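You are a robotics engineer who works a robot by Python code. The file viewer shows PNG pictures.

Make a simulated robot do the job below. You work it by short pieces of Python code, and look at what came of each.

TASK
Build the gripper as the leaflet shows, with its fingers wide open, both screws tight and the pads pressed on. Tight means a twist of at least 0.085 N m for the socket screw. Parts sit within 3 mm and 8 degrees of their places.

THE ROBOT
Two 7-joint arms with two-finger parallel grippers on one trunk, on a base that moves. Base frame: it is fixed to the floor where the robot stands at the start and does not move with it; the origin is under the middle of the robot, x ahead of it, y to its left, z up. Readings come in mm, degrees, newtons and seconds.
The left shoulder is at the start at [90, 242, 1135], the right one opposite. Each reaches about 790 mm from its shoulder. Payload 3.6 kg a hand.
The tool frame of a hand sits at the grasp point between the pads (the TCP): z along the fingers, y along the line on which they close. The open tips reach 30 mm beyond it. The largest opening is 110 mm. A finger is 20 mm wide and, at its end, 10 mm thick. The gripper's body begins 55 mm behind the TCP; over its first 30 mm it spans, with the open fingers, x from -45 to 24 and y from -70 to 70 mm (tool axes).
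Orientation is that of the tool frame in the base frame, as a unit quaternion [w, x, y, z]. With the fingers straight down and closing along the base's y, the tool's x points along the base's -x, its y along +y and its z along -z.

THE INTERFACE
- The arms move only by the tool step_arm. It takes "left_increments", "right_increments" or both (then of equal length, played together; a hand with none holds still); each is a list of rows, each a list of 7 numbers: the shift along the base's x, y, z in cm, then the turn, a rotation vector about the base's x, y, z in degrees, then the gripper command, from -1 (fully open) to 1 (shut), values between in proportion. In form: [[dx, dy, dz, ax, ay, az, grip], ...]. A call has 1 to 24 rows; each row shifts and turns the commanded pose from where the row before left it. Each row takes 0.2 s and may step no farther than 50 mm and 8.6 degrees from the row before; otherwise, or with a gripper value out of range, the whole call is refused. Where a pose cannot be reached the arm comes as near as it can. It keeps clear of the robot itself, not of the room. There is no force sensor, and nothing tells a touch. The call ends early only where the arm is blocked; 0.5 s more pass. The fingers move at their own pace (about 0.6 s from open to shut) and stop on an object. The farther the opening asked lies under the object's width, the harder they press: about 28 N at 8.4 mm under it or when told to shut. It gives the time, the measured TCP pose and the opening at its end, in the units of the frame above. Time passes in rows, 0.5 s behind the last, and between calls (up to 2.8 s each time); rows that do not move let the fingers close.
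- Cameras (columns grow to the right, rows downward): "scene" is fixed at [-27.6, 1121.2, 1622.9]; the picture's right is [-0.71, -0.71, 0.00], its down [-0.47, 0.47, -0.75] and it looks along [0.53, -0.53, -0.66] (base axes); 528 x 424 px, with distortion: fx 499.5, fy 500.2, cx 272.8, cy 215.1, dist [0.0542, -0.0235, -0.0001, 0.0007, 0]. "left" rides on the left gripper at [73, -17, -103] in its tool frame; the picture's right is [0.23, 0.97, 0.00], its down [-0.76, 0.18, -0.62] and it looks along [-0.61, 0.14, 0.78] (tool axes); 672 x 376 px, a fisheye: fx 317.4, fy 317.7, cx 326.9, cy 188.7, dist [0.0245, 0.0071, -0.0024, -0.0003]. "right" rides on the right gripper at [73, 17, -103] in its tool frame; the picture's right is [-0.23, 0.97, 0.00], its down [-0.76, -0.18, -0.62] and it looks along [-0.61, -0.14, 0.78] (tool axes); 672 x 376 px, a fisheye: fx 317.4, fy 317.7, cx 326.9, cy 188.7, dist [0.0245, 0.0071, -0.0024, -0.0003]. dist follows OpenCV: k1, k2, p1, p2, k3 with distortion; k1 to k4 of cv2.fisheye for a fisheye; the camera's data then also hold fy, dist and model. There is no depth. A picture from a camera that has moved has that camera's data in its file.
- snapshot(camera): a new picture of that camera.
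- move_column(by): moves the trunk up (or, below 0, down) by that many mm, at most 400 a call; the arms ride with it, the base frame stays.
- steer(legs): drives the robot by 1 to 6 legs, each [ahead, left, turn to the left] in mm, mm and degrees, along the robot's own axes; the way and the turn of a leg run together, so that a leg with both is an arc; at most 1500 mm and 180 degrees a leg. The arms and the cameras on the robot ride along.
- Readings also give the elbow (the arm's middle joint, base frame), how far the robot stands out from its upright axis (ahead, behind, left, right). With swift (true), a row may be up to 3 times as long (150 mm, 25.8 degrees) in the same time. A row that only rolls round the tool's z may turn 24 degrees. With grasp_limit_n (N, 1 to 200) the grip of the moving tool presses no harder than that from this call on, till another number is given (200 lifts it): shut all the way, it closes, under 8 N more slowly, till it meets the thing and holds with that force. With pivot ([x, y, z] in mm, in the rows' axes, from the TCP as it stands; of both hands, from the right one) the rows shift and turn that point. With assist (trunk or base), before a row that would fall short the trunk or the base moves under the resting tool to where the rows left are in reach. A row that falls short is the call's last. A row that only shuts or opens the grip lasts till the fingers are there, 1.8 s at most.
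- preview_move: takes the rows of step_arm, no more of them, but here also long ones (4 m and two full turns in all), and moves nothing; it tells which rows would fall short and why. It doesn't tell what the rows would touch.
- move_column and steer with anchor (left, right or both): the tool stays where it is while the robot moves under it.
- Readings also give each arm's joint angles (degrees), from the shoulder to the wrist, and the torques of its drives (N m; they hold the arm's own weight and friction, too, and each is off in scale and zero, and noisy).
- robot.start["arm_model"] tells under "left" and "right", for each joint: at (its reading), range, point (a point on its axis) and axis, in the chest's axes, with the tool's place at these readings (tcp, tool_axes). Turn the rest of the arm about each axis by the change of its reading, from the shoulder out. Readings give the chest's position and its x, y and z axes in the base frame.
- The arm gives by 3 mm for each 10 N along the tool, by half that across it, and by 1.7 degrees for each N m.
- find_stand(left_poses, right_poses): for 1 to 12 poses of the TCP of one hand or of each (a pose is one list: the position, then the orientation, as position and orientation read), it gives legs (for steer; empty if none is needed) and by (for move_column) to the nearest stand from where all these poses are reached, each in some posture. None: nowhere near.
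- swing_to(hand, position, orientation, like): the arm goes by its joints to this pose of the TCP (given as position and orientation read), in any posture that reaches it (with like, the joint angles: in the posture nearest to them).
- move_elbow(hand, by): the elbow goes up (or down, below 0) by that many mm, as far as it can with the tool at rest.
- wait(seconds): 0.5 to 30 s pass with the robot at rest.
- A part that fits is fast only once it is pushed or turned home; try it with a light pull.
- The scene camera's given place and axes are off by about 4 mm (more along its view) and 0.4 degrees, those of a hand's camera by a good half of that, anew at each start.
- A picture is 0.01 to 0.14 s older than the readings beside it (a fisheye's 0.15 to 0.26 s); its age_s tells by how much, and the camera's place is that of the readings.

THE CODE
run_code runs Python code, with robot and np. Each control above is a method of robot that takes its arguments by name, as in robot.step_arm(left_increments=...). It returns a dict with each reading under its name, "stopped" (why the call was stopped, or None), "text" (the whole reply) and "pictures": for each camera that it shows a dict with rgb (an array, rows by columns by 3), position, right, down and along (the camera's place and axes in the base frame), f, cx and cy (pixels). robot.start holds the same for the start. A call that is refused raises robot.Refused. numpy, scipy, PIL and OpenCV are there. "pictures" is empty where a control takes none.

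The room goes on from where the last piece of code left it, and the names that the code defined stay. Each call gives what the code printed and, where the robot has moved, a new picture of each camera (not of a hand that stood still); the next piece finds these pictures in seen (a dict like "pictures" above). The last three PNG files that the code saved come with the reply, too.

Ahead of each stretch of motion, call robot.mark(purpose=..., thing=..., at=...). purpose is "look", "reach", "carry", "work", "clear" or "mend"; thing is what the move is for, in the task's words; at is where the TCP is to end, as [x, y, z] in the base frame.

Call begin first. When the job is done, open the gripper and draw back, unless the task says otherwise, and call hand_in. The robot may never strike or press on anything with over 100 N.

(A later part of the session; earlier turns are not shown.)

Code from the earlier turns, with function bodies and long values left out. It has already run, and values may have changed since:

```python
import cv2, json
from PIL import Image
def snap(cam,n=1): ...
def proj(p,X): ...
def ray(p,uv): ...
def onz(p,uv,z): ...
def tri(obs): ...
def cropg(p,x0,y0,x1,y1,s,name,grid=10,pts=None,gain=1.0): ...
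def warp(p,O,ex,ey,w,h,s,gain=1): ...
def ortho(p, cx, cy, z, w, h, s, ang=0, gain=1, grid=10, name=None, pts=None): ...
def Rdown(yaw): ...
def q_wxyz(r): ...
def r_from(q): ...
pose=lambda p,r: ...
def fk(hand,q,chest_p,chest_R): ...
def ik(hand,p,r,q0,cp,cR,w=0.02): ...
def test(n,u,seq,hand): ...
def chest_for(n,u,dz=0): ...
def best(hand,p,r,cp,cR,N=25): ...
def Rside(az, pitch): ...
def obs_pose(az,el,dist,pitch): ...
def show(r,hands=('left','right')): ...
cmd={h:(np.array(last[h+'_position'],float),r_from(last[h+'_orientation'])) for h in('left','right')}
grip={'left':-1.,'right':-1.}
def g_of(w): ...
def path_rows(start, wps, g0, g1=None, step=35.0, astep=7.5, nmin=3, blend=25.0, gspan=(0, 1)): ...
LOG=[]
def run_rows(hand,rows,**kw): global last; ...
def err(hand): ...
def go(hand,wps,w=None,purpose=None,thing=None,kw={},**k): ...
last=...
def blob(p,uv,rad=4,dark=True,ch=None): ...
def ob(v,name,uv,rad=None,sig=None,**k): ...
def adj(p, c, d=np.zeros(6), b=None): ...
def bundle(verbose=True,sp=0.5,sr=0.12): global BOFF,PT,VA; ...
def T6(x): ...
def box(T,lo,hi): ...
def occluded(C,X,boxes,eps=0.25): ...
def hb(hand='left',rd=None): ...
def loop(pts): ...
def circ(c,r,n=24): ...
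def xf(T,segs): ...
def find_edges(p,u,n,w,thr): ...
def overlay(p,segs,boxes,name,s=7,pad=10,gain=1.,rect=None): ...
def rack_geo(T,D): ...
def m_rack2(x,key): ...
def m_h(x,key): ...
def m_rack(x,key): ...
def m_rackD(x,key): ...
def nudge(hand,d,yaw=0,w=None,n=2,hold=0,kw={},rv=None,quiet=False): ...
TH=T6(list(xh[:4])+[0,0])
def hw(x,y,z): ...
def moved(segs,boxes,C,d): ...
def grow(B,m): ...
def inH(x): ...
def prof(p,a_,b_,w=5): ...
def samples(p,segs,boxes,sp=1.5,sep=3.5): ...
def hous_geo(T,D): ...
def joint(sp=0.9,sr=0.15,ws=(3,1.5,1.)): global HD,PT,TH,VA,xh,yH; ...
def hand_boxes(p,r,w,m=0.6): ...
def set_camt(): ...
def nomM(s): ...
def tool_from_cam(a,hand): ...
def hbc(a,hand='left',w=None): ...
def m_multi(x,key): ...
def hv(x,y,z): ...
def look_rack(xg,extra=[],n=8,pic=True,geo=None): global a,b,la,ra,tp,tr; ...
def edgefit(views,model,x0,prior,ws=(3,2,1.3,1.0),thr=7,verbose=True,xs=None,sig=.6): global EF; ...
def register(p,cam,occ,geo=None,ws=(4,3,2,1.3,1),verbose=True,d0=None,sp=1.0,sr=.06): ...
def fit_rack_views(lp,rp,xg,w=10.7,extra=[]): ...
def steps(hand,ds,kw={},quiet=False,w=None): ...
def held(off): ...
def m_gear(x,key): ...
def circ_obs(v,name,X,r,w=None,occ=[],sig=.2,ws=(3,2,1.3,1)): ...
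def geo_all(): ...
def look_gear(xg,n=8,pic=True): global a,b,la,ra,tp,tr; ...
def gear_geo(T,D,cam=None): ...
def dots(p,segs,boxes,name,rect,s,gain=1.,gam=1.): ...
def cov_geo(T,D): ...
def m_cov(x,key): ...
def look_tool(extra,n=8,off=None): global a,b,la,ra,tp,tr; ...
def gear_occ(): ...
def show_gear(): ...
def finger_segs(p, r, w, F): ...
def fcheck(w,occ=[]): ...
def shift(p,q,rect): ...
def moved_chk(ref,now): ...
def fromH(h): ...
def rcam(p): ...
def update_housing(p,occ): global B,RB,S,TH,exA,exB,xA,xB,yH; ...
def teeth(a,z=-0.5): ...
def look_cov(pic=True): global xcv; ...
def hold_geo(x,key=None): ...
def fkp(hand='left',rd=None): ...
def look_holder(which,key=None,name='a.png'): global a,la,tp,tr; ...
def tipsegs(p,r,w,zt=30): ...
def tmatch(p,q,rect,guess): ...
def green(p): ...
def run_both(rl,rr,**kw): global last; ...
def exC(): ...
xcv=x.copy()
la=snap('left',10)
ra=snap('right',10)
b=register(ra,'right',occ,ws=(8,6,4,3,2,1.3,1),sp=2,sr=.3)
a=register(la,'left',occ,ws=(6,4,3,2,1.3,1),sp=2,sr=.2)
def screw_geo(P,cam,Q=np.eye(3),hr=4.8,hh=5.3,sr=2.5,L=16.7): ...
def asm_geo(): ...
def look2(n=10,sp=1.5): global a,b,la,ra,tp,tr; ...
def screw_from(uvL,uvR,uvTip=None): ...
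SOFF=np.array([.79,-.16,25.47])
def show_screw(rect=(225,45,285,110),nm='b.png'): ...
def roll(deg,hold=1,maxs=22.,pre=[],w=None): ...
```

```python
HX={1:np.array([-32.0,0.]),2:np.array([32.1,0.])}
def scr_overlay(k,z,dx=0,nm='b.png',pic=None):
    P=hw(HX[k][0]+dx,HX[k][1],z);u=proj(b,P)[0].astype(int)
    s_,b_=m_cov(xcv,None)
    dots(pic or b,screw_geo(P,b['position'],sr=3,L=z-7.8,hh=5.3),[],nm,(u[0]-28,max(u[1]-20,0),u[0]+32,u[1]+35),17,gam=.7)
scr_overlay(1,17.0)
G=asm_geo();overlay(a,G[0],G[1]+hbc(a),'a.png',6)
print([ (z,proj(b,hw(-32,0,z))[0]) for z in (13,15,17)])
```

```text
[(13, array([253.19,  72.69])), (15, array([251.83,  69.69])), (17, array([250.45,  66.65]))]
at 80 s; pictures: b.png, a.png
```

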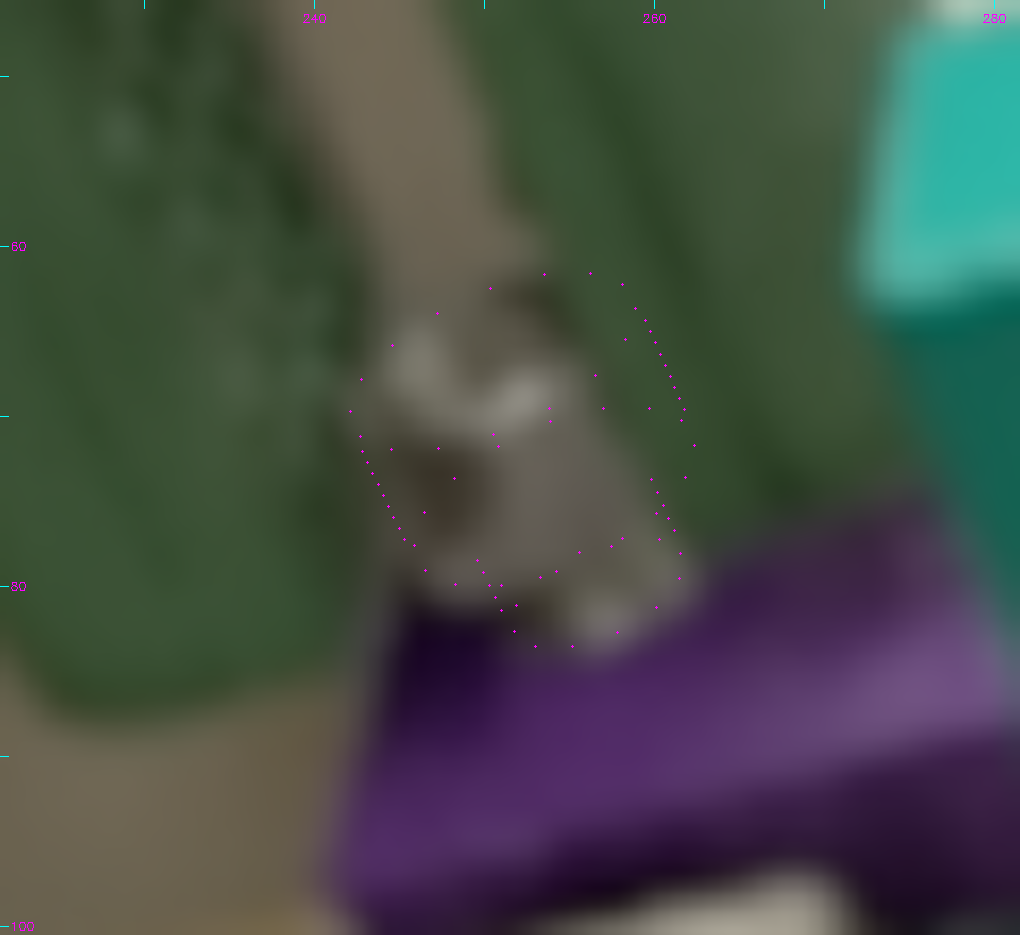

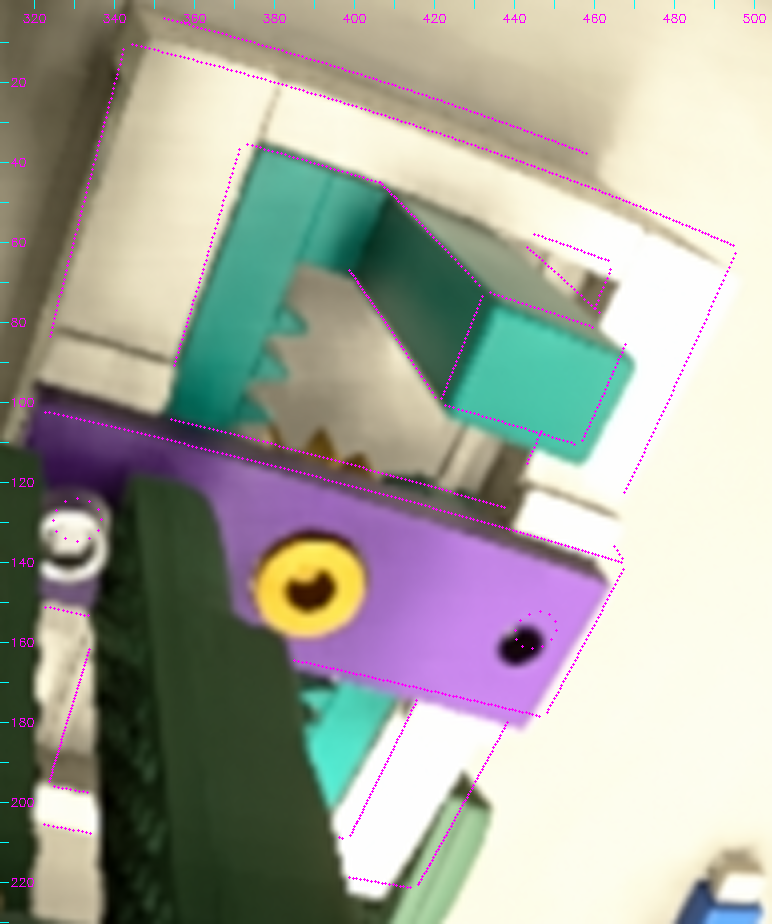

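```python
roll(-176,hold=3)
look2();print('head',held(SOFF))
scr_overlay(1,16.0)
G=asm_geo();overlay(a,G[0],G[1]+hbc(a),'a.png',6);
```

```text
t 82.5 stopped None
left [428.2, 481.4, 955.5] yaw 119.07 z [-0.0017, 0.001, -1.0] open 8.8
   q [84.5, 0.0, -68.7, 88.2, 127.1, -142.0, -123.8] tau [12.63, -2.63, 6.04, 2.49, -0.27, 0.24, -0.04]
   right tau [13.22, 1.84, 6.53, 1.29, 0.87, 0.27, -0.06] ["left joints allow a turn about the tool's z of: [60.0, -350.0]"]
reg left [-1.09 -0.09 -0.89  0.18  0.13  0.17] [663] 0.27
housing in right cam [ 0.06 -0.02  0.99]
tcp H [-32.43   0.38  41.55] fk [-31.73   0.02  42.21] cmd [-32.    0.2  41.8]
head [-32.23  -0.34  16.08]
at 83 s; pictures: scene, left, b.png, a.png
```

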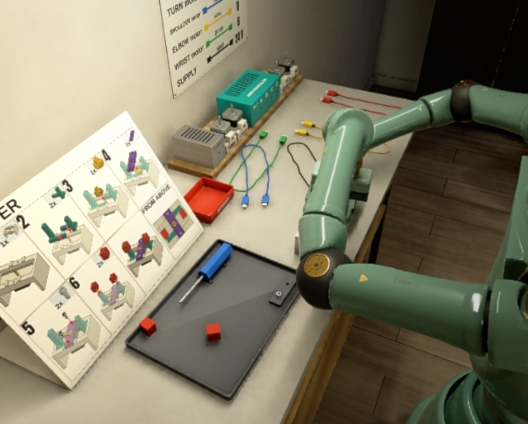

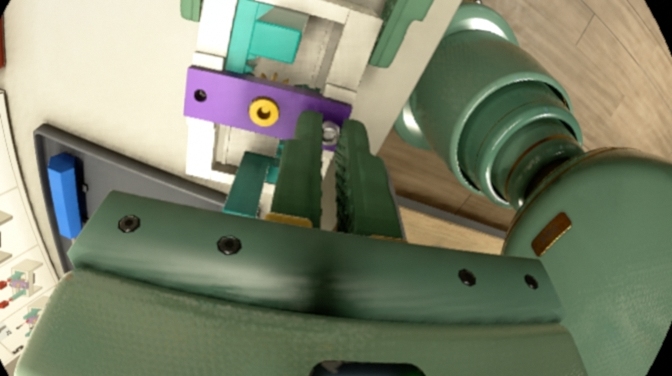

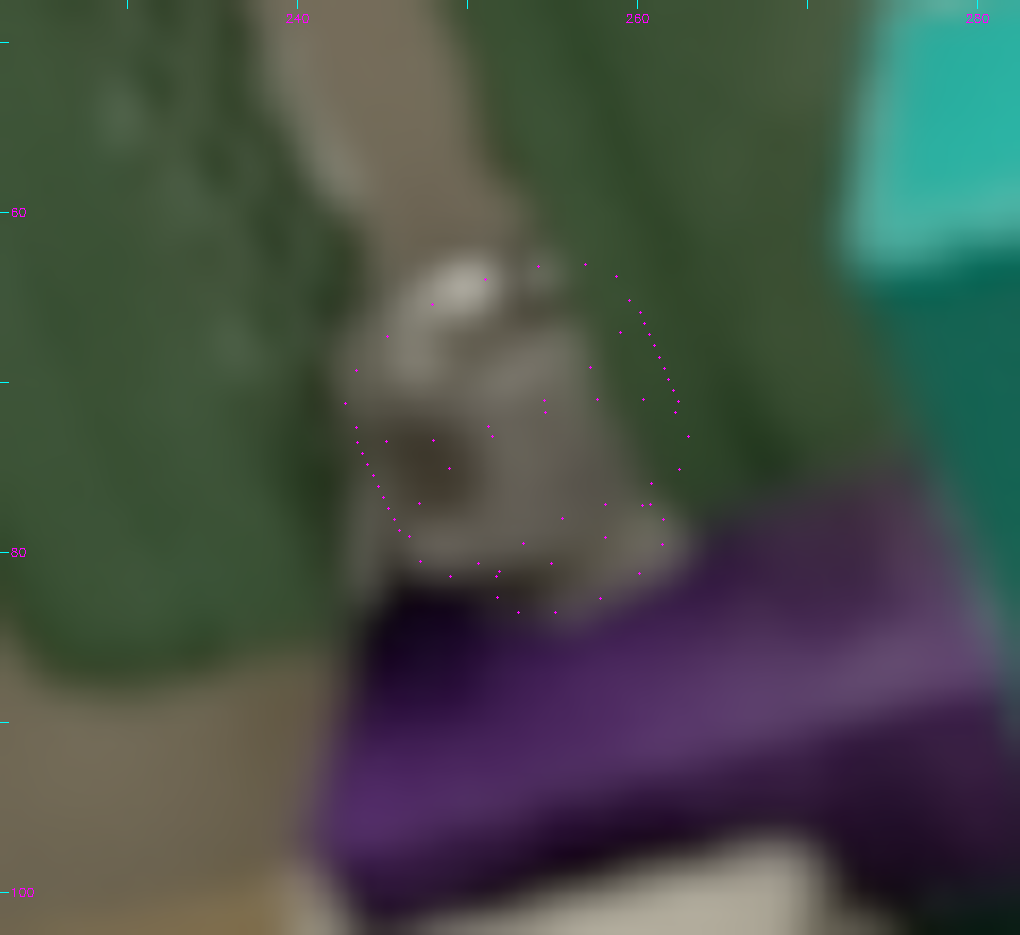

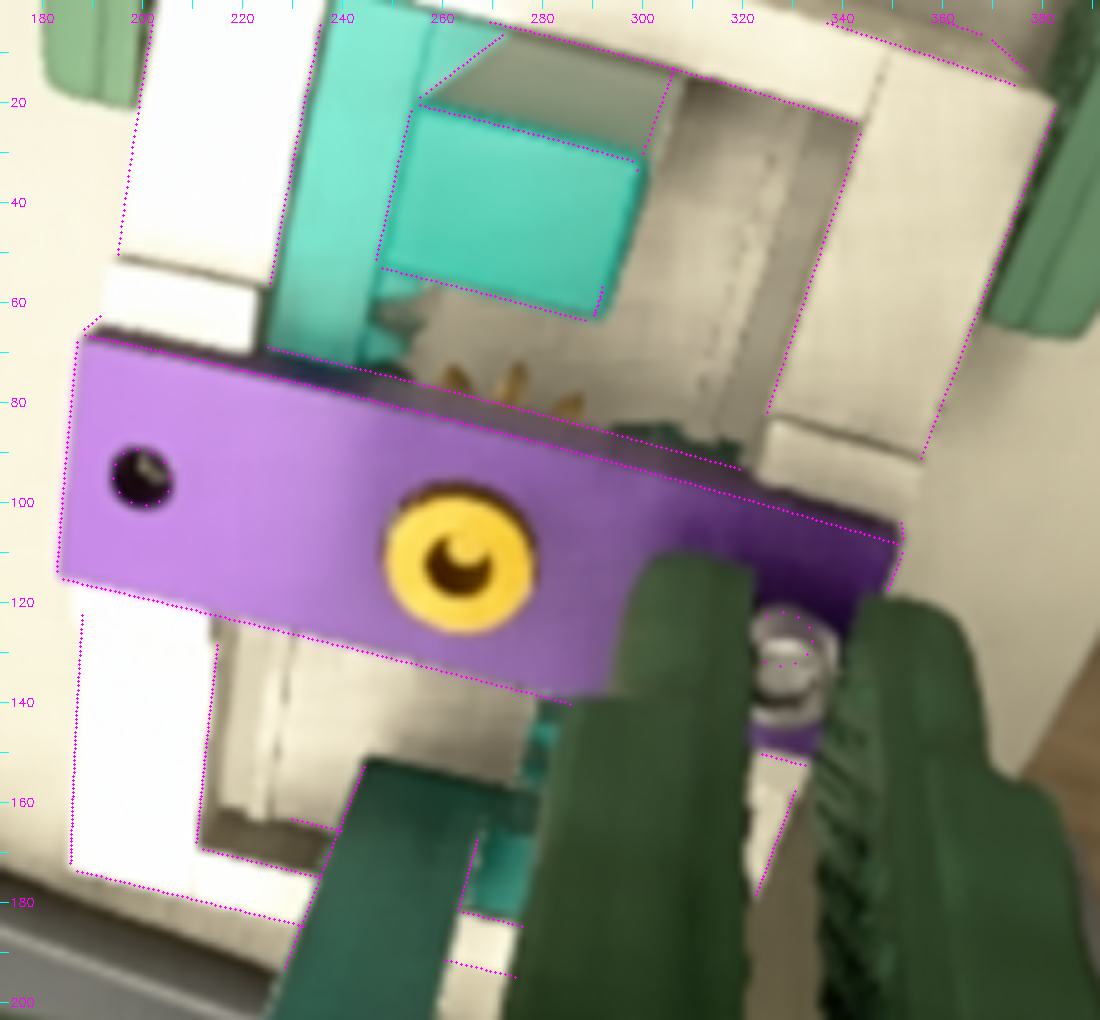

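```python
def roll_rows(deg,g,maxs=23.5):
    n=int(np.ceil(abs(deg)/maxs+.6));v=np.ones(n)
    if n>2: v[0]=v[-1]=.7
    return [[0,0,0,0,0,float(x),float(g)] for x in v/v.sum()*deg]
def stroke(back,fwd,dz=-.8,dxy=(0,0),pre_dz=0.,hold=2):
    go_=g_of(17)
    rows=[[0,0,0,0,0,0,go_]]+roll_rows(back,go_)
    if pre_dz or any(dxy): rows+=[[*(hv(dxy[0],dxy[1],pre_dz)/10),0,0,0,go_]]
    rows+=[[0,0,0,0,0,0,1.]]
    run_rows('left',rows);print('regrip',last['left_opening'],last['left_joint angles'],last['left_joint torques'],(fkp()-TH[0])@TH[1],last['stopped'])
    if last['stopped'] or not 8<last['left_opening']<10.5: return
    roll(fwd,hold=hold,maxs=23.5,pre=[[0,0,dz/10,0,0,0,1.]] if dz else [])
print(robot.preview_move(left_increments=roll_rows(322,1.))['text'])
r_prev=ra
stroke(322,-322,dz=-.9)
look2();print('head',held(SOFF))
scr_overlay(1,15.2)
```

```text
every row is in reach
regrip 9.2 [131.9, -6.2, -125.0, 88.2, 147.0, -69.1, 153.4] [12.37, 4.41, 4.81, -2.56, -0.05, 0.09, -0.08] [-32.64  -0.92  40.54] None
t 90.6 stopped None
left [426.7, 480.4, 953.0] yaw 118.98 z [-0.0024, 0.0038, -1.0] open 9.2
   q [84.9, 0.0, -69.3, 88.1, 126.7, -141.1, -124.4] tau [13.4, -1.96, 6.56, 2.24, -0.23, -0.13, 0.02]
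   right tau [13.17, 2.51, 6.2, 0.07, 0.53, 0.27, 0.04] ["left joints allow a turn about the tool's z of: [60.0, -350.0]"]
reg left [ 1.49  1.31 -0.36  0.16  0.    0.87] [708] 0.37
housing in right cam [ 0.04 -0.07  0.99]
tcp H [-32.29  -0.69  39.24] fk [-30.56  -1.83  41.39] cmd [-32.    0.2  40.9]
head [-32.05  -1.3   13.76]
at 91 s; pictures: scene, b.png
```

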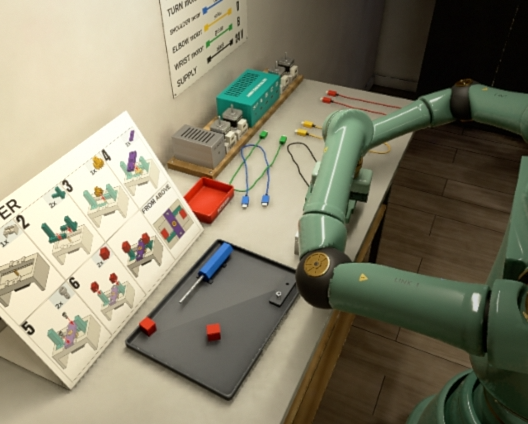

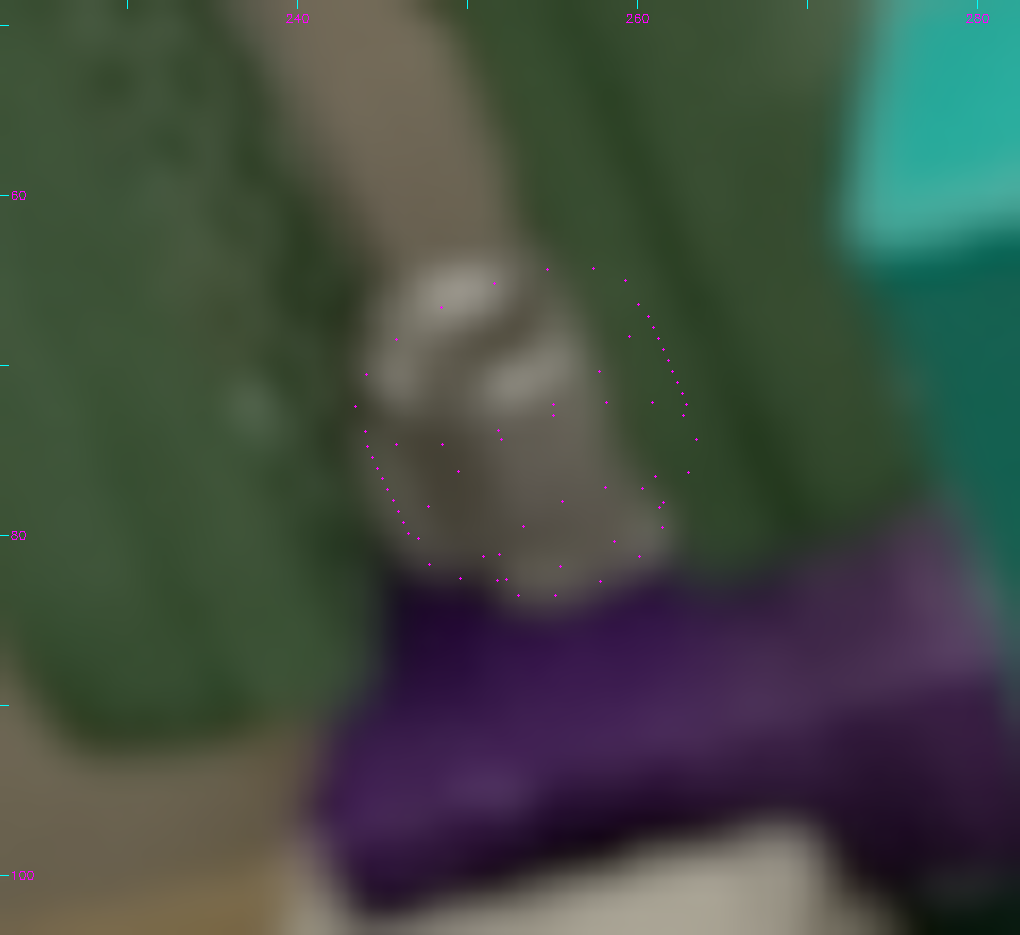

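```python
stroke(322,-322,dz=0,pre_dz=.5,hold=3)
look2()
scr_overlay(1,14.3)
```

```text
regrip 8.5 [133.1, -6.0, -125.0, 88.5, 148.1, -69.1, 152.7] [13.34, 4.82, 5.27, -3.6, -0.27, 0.24, -0.08] [-31.6   -0.62  42.44] None
t 98.7 stopped None
left [427.5, 481.8, 952.6] yaw 119.07 z [-0.0034, 0.002, -1.0] open 8.5
   q [85.3, 0.1, -69.0, 88.4, 127.6, -141.8, -123.5] tau [14.8, -1.87, 7.22, 2.93, -0.09, 0.11, 0.02]
   right tau [13.08, 2.65, 5.58, 0.67, 0.29, 0.35, 0.03] ["left joints allow a turn about the tool's z of: [60.0, -350.0]"]
reg left [-1.07 -0.36 -1.19  0.04 -0.04  0.02] [674] 0.37
housing in right cam [ 0.01 -0.09  0.99]
tcp H [-32.36   0.07  39.29] fk [-30.92  -0.41  40.72] cmd [-32.    0.2  41.4]
at 99 s; pictures: scene, b.png
```

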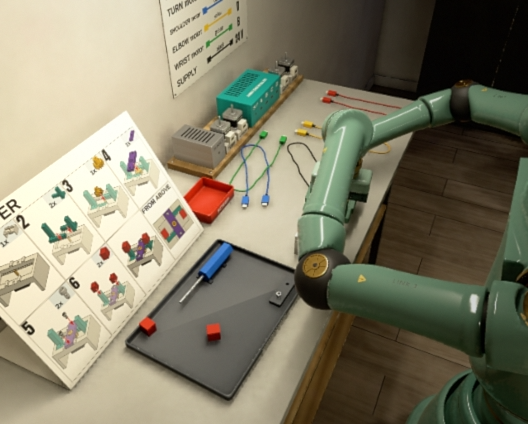

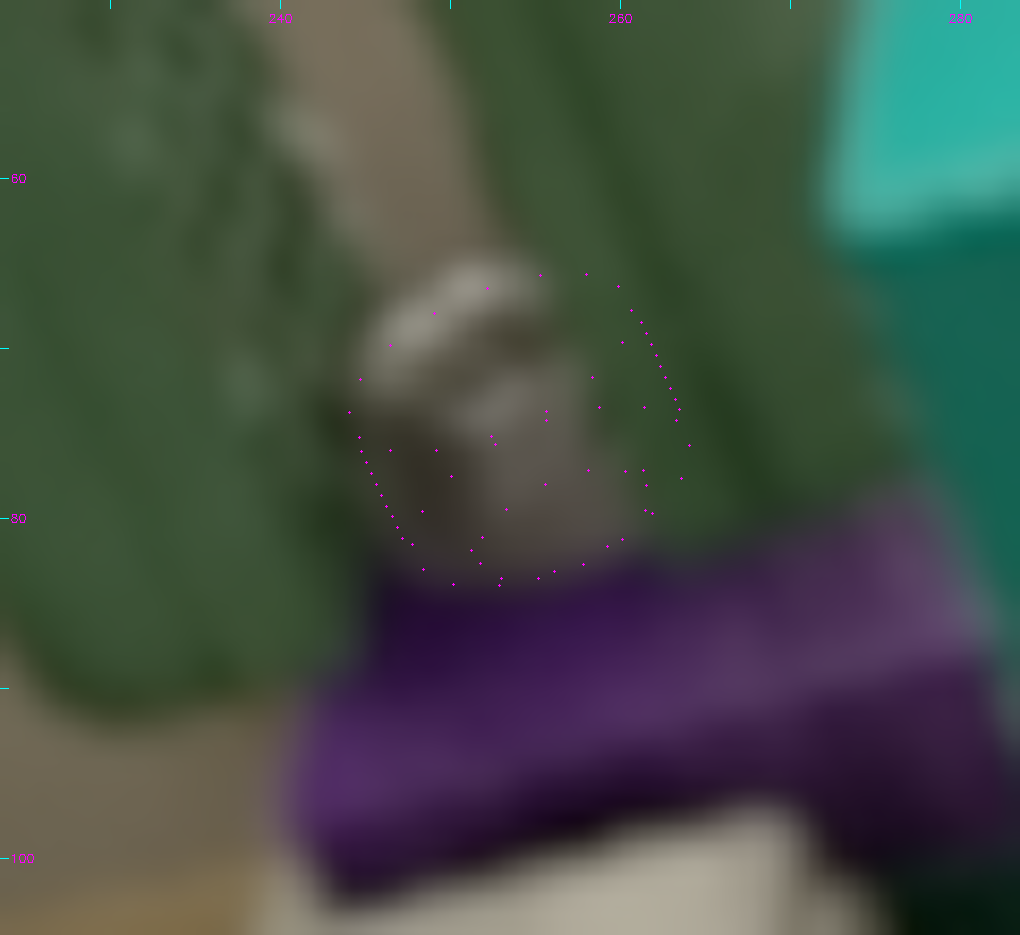

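```python
stroke(322,-322,dz=-.5,pre_dz=0,hold=3)
look2()
scr_overlay(1,13.4)
```

```text
regrip 8.7 [133.2, -6.0, -124.9, 88.7, 147.7, -69.0, 153.2] [12.41, 3.91, 5.02, -3.09, -0.07, 0.21, -0.06] [-31.69  -1.21  42.72] None
t 107.0 stopped None
left [427.2, 480.1, 952.6] yaw 118.98 z [0.0003, 0.0045, -1.0] open 8.7
   q [85.6, 0.0, -69.4, 88.5, 127.5, -141.4, -123.6] tau [14.49, -2.63, 7.1, 3.04, 0.09, 0.29, 0.04]
   right tau [13.2, 2.66, 5.96, 0.43, 0.5, 0.22, -0.04] ["left joints allow a turn about the tool's z of: [60.0, -350.0]"]
reg left [-1.33  0.6  -0.67  0.11 -0.03 -0.1 ] [651] 0.37
housing in right cam [-0.02 -0.09  0.99]
tcp H [-32.44  -0.1   39.42] fk [-31.63  -2.09  41.54] cmd [-32.    0.2  40.9]
at 107 s; pictures: scene, b.png
```

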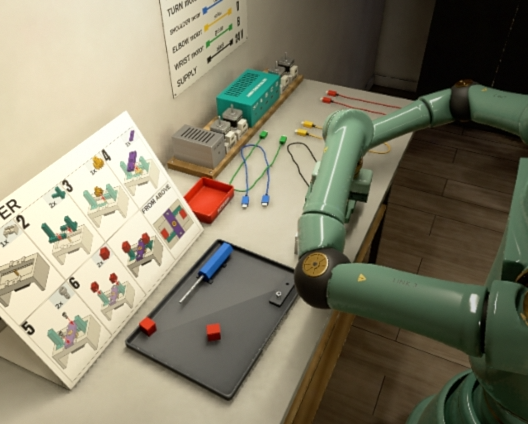

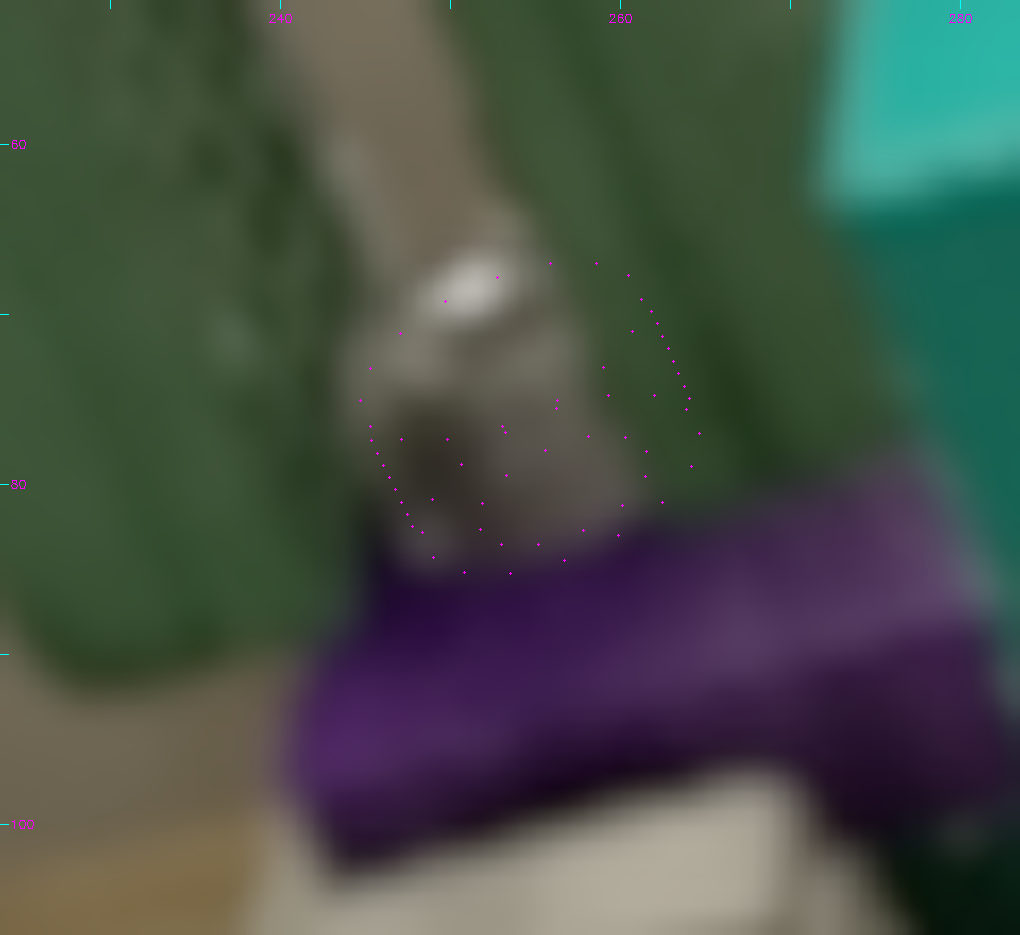

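```python
def regrip(back,pre_dz=0.):
    go_=g_of(17)
    rows=[[0,0,0,0,0,0,go_]]+roll_rows(back,go_)+([[0,0,pre_dz/10,0,0,0,go_]] if pre_dz else [])+[[0,0,0,0,0,0,1.]]
    run_rows('left',rows);print('regrip',last['left_opening'],last['left_joint angles'],last['left_joint torques'],(fkp()-TH[0])@TH[1],last['stopped'])
HEX=[]
def part(deg,n=None,pic=True):
    n=n or int(np.ceil(abs(deg)/20))
    run_rows('left',[[0,0,0,0,0,deg/n,1.]]*n)
    print('t',last['t'],'err yaw %.2f'%err('left')[1][2],'j7',last['left_joint angles'][6],'tau L',last['left_joint torques'],'R',last['right_joint torques'],'open',last['left_opening'],last['stopped'])
    if pic: HEX.append(snap('left',4)['f32'][118:152,312:346])
    return last['left_joint torques'][6]
def hexsheet(name='a.png',k=12):
    ims=[cv2.resize(np.clip(h*(200/np.percentile(h,98)),0,255),None,fx=8,fy=8,interpolation=cv2.INTER_CUBIC) for h in HEX[-k:]]
    while len(ims)%4: ims.append(ims[0]*0)
    Image.fromarray(np.clip(np.concatenate([np.concatenate(ims[i:i+4],1) for i in range(0,len(ims),4)],0),0,255).astype(np.uint8)).save(name)
regrip(322,pre_dz=.3);HEX.append(snap('left',4)['f32'][118:152,312:346])
turned=0
for i in range(5):
    tq=part(-60);turned+=60
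    if tq<-.14 or last['stopped']: break
print(turned);hexsheet()
```

```text
regrip 8.3 [132.6, -6.2, -125.4, 88.7, 147.2, -68.0, 152.8] [13.08, 3.99, 5.32, -3.51, -0.05, -0.04, -0.08] [-33.2   -0.4   41.47] None
t 112.5 err yaw -0.27 j7 104.5 tau L [14.22, 2.7, 7.01, -2.62, -0.23, -0.03, -0.05] R [12.24, 2.09, 5.78, 0.82, 0.49, 0.55, -0.07] open 8.3 None
t 113.5 err yaw -0.26 j7 53.2 tau L [13.89, 1.96, 7.63, -0.92, -0.52, 0.11, -0.09] R [12.8, 1.76, 5.79, 1.02, 0.58, 0.46, 0.02] open 8.3 None
t 114.4 err yaw 0.08 j7 0.8 tau L [13.19, -0.2, 7.2, 0.39, -0.16, 0.11, -0.02] R [12.79, 2.18, 6.08, 0.54, 0.57, 0.21, -0.01] open 8.5 None
t 115.7 err yaw -0.13 j7 -52.9 tau L [13.11, -1.0, 7.6, 1.45, -0.12, 0.1, -0.16] R [13.18, 1.87, 5.9, 0.68, 0.48, 0.29, -0.05] open 7.7 None
240
at 116 s; pictures: scene, left, a.png
```

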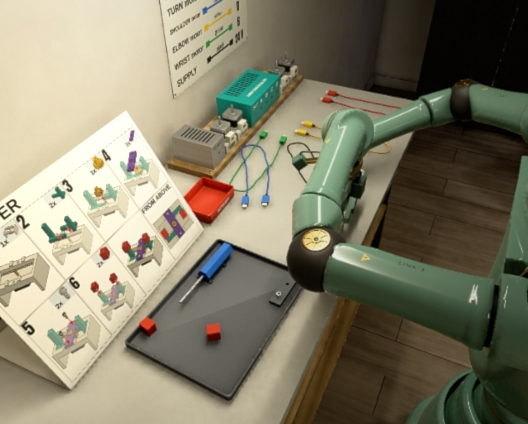

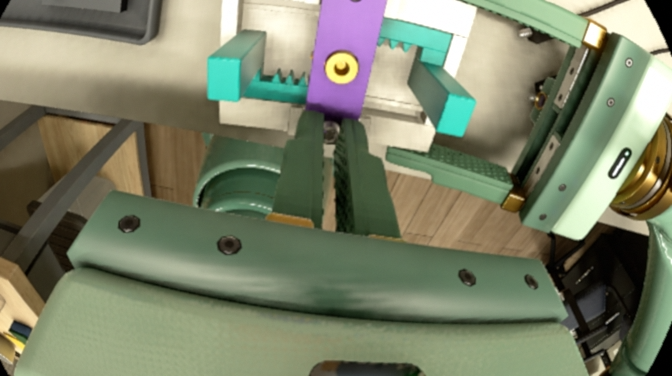

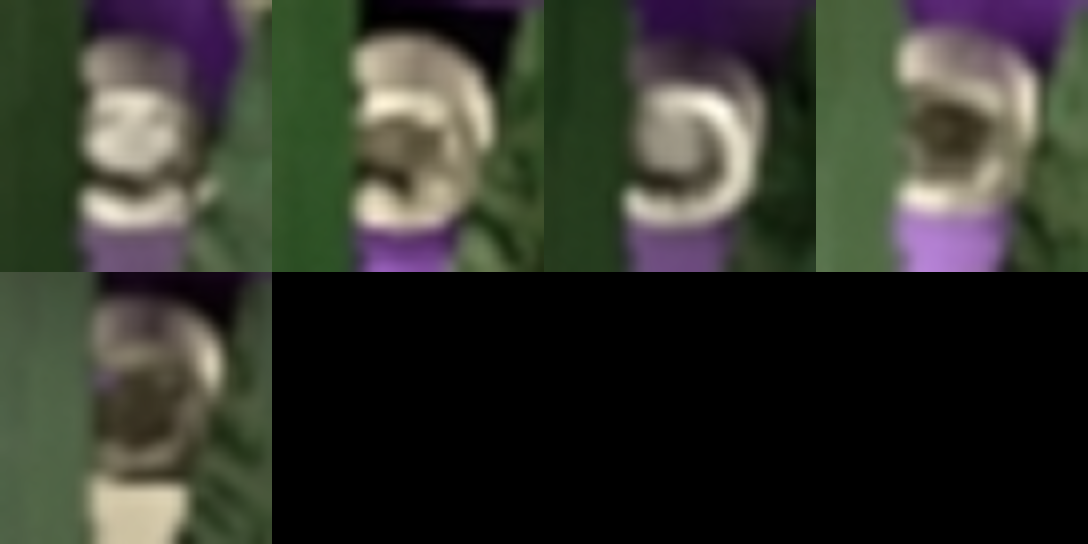

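```python
base=np.array([L['left_joint torques'][6] for L in LOG[:-1]]);print('baseline',base.mean(),base.std(),len(base))
def tq(n=4):
    global last
    o=[]
    for i in range(n):
        last=robot.wait(seconds=.5);o.append(last['left_joint torques'][6])
    print('tau7',o,'mean %.3f'%np.mean(o),'open',last['left_opening']);return o
tq(4);look2();scr_overlay(1,13.0)
cropg(la,290,90,370,165,12,'a.png',gain=1.3);
```

```text
baseline -0.022786885245901643 0.034694505047085496 61
tau7 [-0.07, -0.06, -0.06, -0.06] mean -0.062 open 7.8
reg left [-1.5   1.48 -0.58 -0.59 -0.07  0.06] [809] 0.37
housing in right cam [-0.05  0.18  0.98]
tcp H [-32.27   0.42  40.2 ] fk [-32.45  -0.58  41.26] cmd [-32.    0.2  41.2]
at 118 s; pictures: scene, b.png, a.png
```

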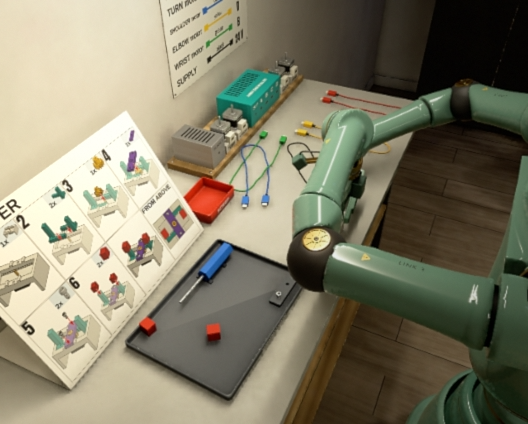

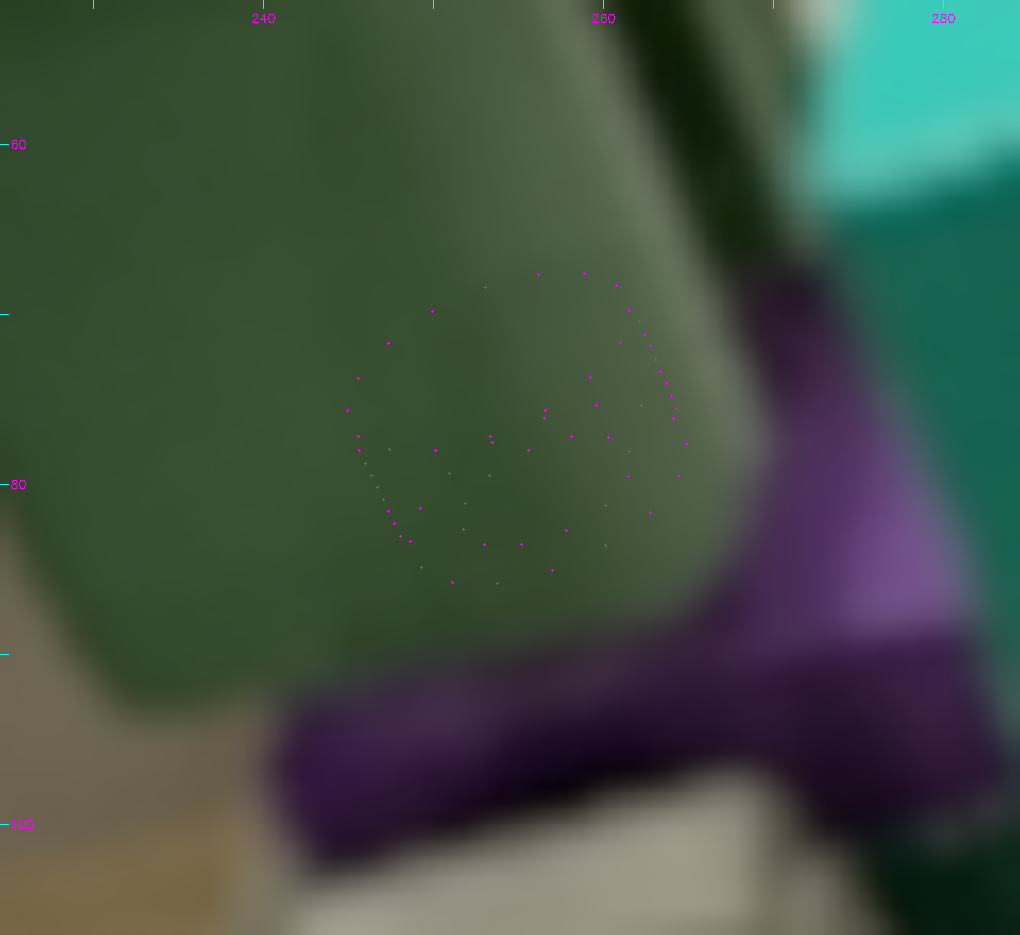

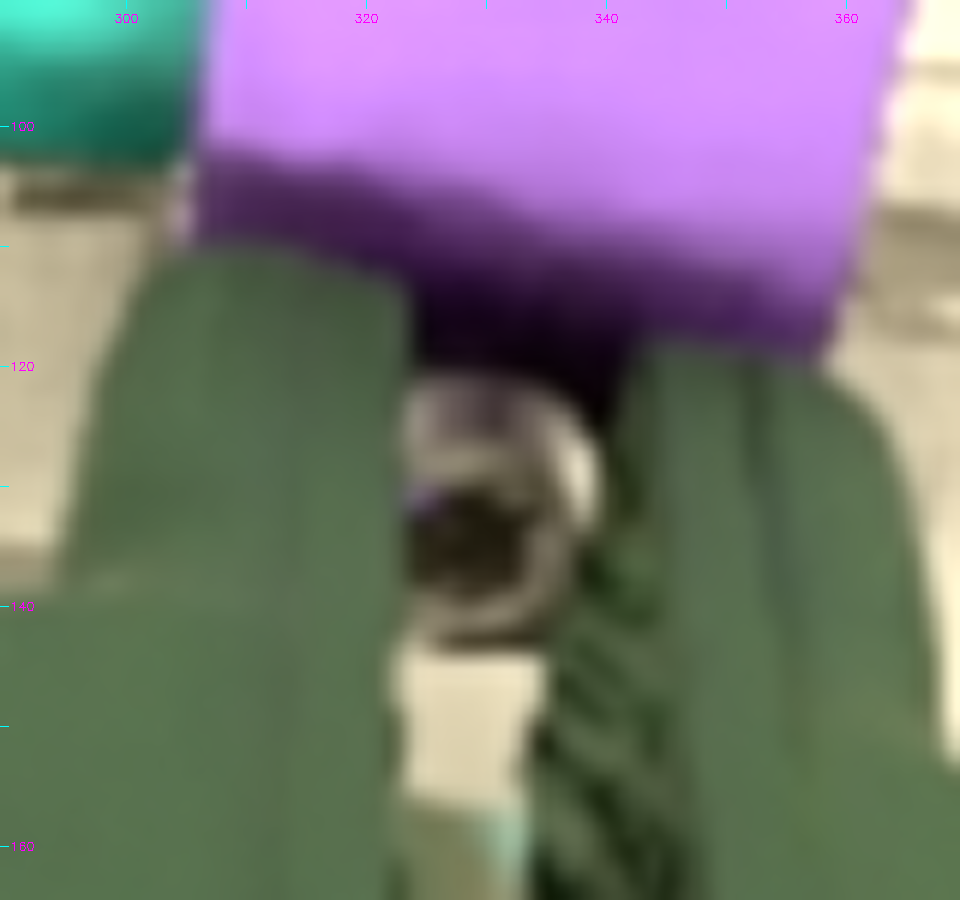

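```python
import inspect
la=snap('left',6);ra=snap('right',6);sc=snap('scene',6)
Image.fromarray(la['rgb']).resize((1344,752),Image.BICUBIC).save('a.png')
Image.fromarray(ra['rgb']).resize((1344,752),Image.BICUBIC).save('b.png')
Image.fromarray(sc['rgb']).resize((1320,1060),Image.BICUBIC).save('c.png')
print(last['text'])
print([ (l['t'],l['left_joint torques'][6],l['left_joint angles'][6],l['left_opening']) for l in LOG[-20:]])
```

```text
t: 117.7
left_position: [426.8, 481.3, 952.4]
left_orientation: [0.0, 0.983, 0.181, -0.001]
left_opening: 7.8
left_joint angles: [95.1, 2.8, -81.3, 88.2, 125.5, -121.7, -52.9]
left_joint torques: [13.71, -0.79, 6.93, 1.34, -0.22, -0.01, -0.06]
left_elbow: [278.5, 723.2, 1108.0]
right_position: [483.4, 436.1, 910.8]
right_orientation: [-0.515, 0.424, 0.671, 0.325]
right_opening: 79.9
right_joint angles: [75.4, 50.4, -85.4, 91.4, -40.4, 59.4, -113.0]
right_joint torques: [13.96, 2.16, 6.04, 0.86, 0.44, 0.37, 0.12]
right_elbow: [411.0, 40.6, 1041.4]
trunk travel left (down, up): [-252.0, 511.0]
robot x, y, heading: [-22.2, 375.8, 20.5]
stands out: [567.0, 298.0, 301.0, 532.0]
chest position: [44.6, 396.9, 1137.7]
chest axes: [[0.9206, 0.3387, -0.1945], [-0.3453, 0.9385, 0.0001], [0.1825, 0.067, 0.9809]]
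[(70.4, 0.0, 146.4, 20.3), (71.3, -0.02, 146.3, 9.1), (74.3, 0.01, 158.7, 9.1), (75.7, -0.03, 158.6, 9.1), (76.4, -0.03, 158.6, 9.1), (77.3, -0.05, 158.6, 9.1), (78.2, 0.01, 158.6, 9.1), (80.0, -0.07, 42.8, 9.1), (82.5, -0.04, -123.8, 8.8), (86.9, -0.08, 153.4, 9.2), (90.6, 0.02, -124.4, 9.2), (95.0, -0.08, 152.7, 8.5), (98.7, 0.02, -123.5, 8.5), (103.1, -0.06, 153.2, 8.7), (107.0, 0.04, -123.6, 8.7), (111.4, -0.08, 152.8, 8.3), (112.5, -0.05, 104.5, 8.3), (113.5, -0.09, 53.2, 8.3), (114.4, -0.02, 0.8, 8.5), (115.7, -0.16, -52.9, 7.7)]
at 118 s; pictures: a.png, b.png, c.png
```

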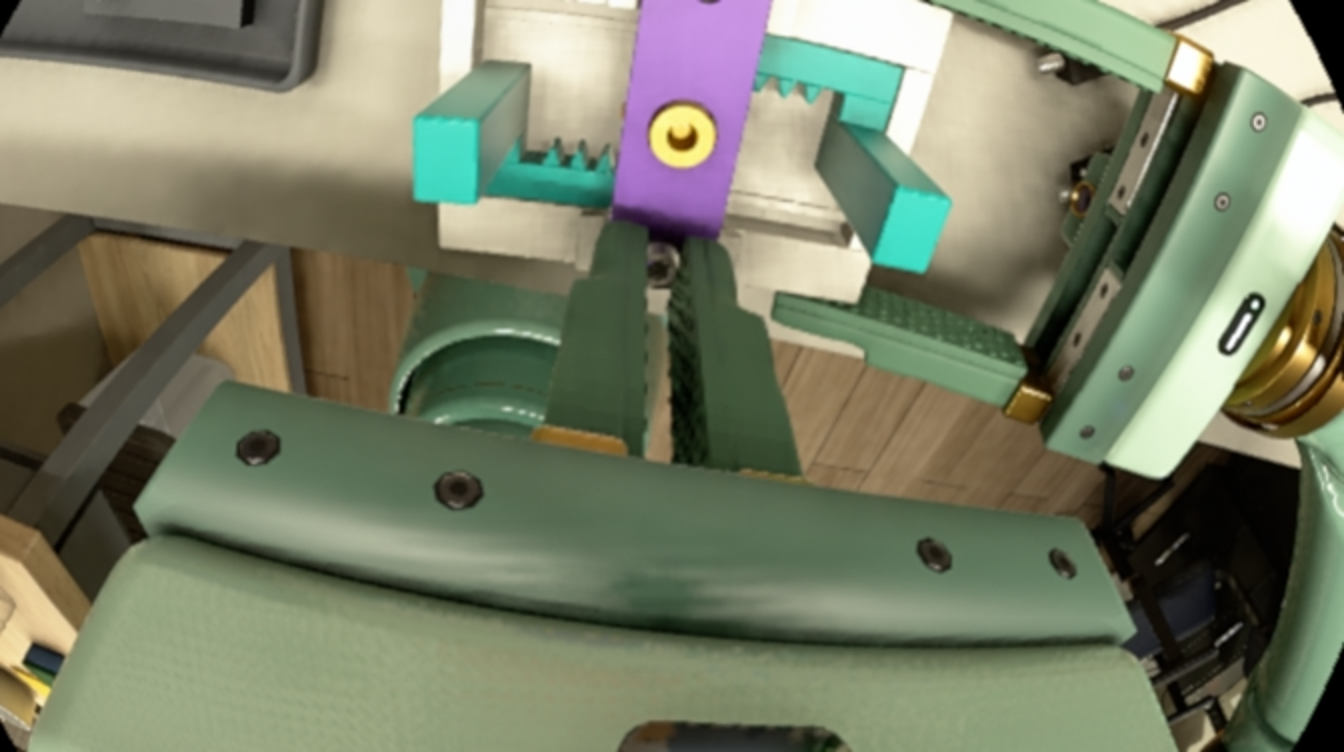

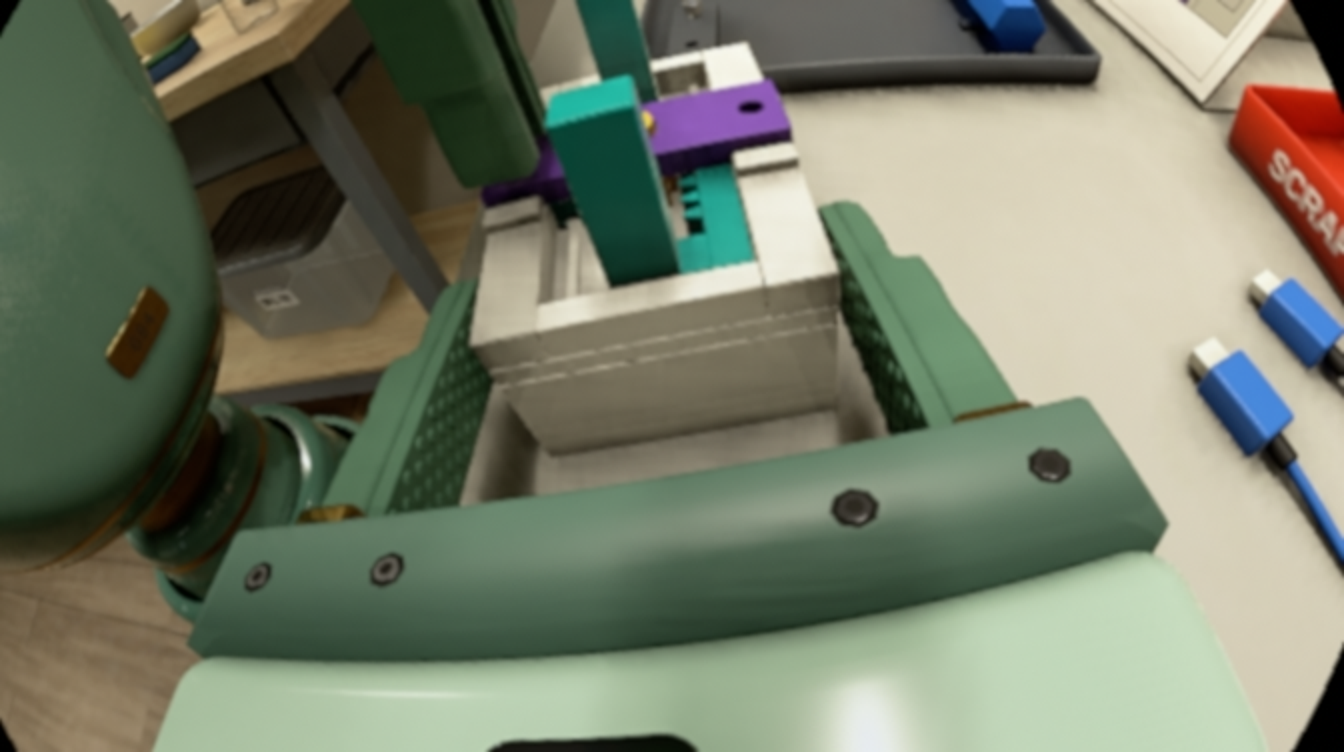

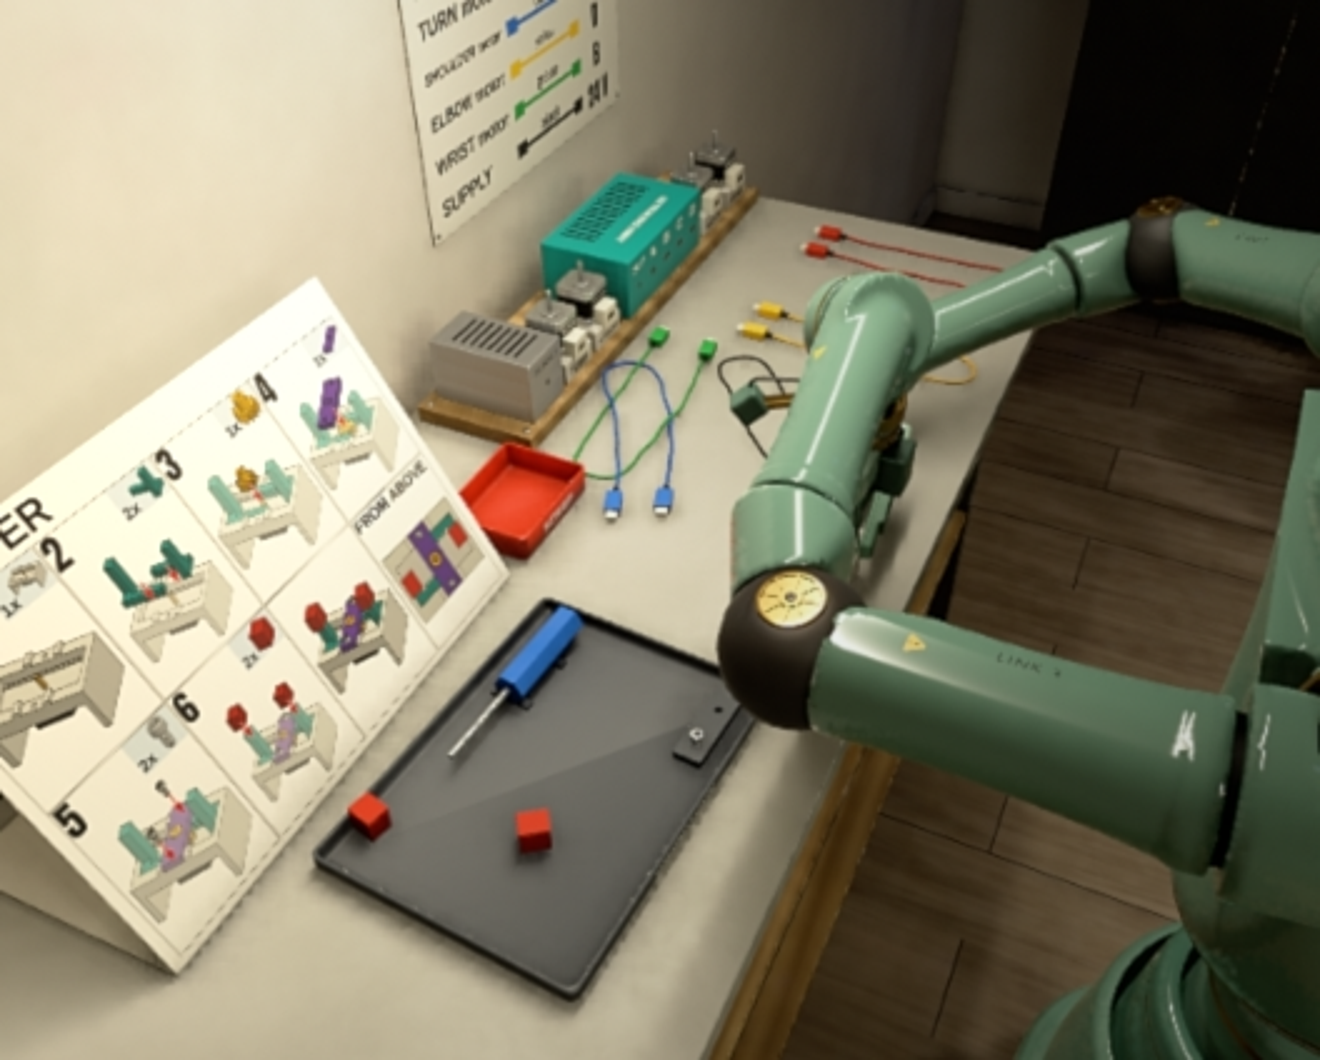

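```python
robot.mark(purpose='work',thing='socket screw',at=[float(v) for v in cmd['left'][0]])
HEX.append(snap('left',6)['f32'][118:152,312:346])
r0s=snap('right',6)
part(-20)
part(-20)
r1s=snap('right',6)
print(shift(r0s,r1s,(260,160,425,215)), shift(r0s,r1s,(330,40,400,75)))
hexsheet(k=8)
```

```text
t 118.4 err yaw -0.08 j7 -70.5 tau L [13.15, -1.82, 7.01, 1.97, 0.23, 0.25, -0.15] R [13.73, 1.77, 6.24, 0.42, 0.52, 0.39, -0.01] open 8.4 None
t 118.9 err yaw 0.11 j7 -88.1 tau L [12.61, -2.57, 6.42, 2.28, 0.21, 0.24, -0.08] R [13.59, 2.11, 6.28, 0.27, 0.61, 0.33, 0.0] open 8.5 None
[-0.09 -0.05  0.99] [-0.03 -0.05  1.  ]
at 119 s; pictures: scene, left, a.png
```

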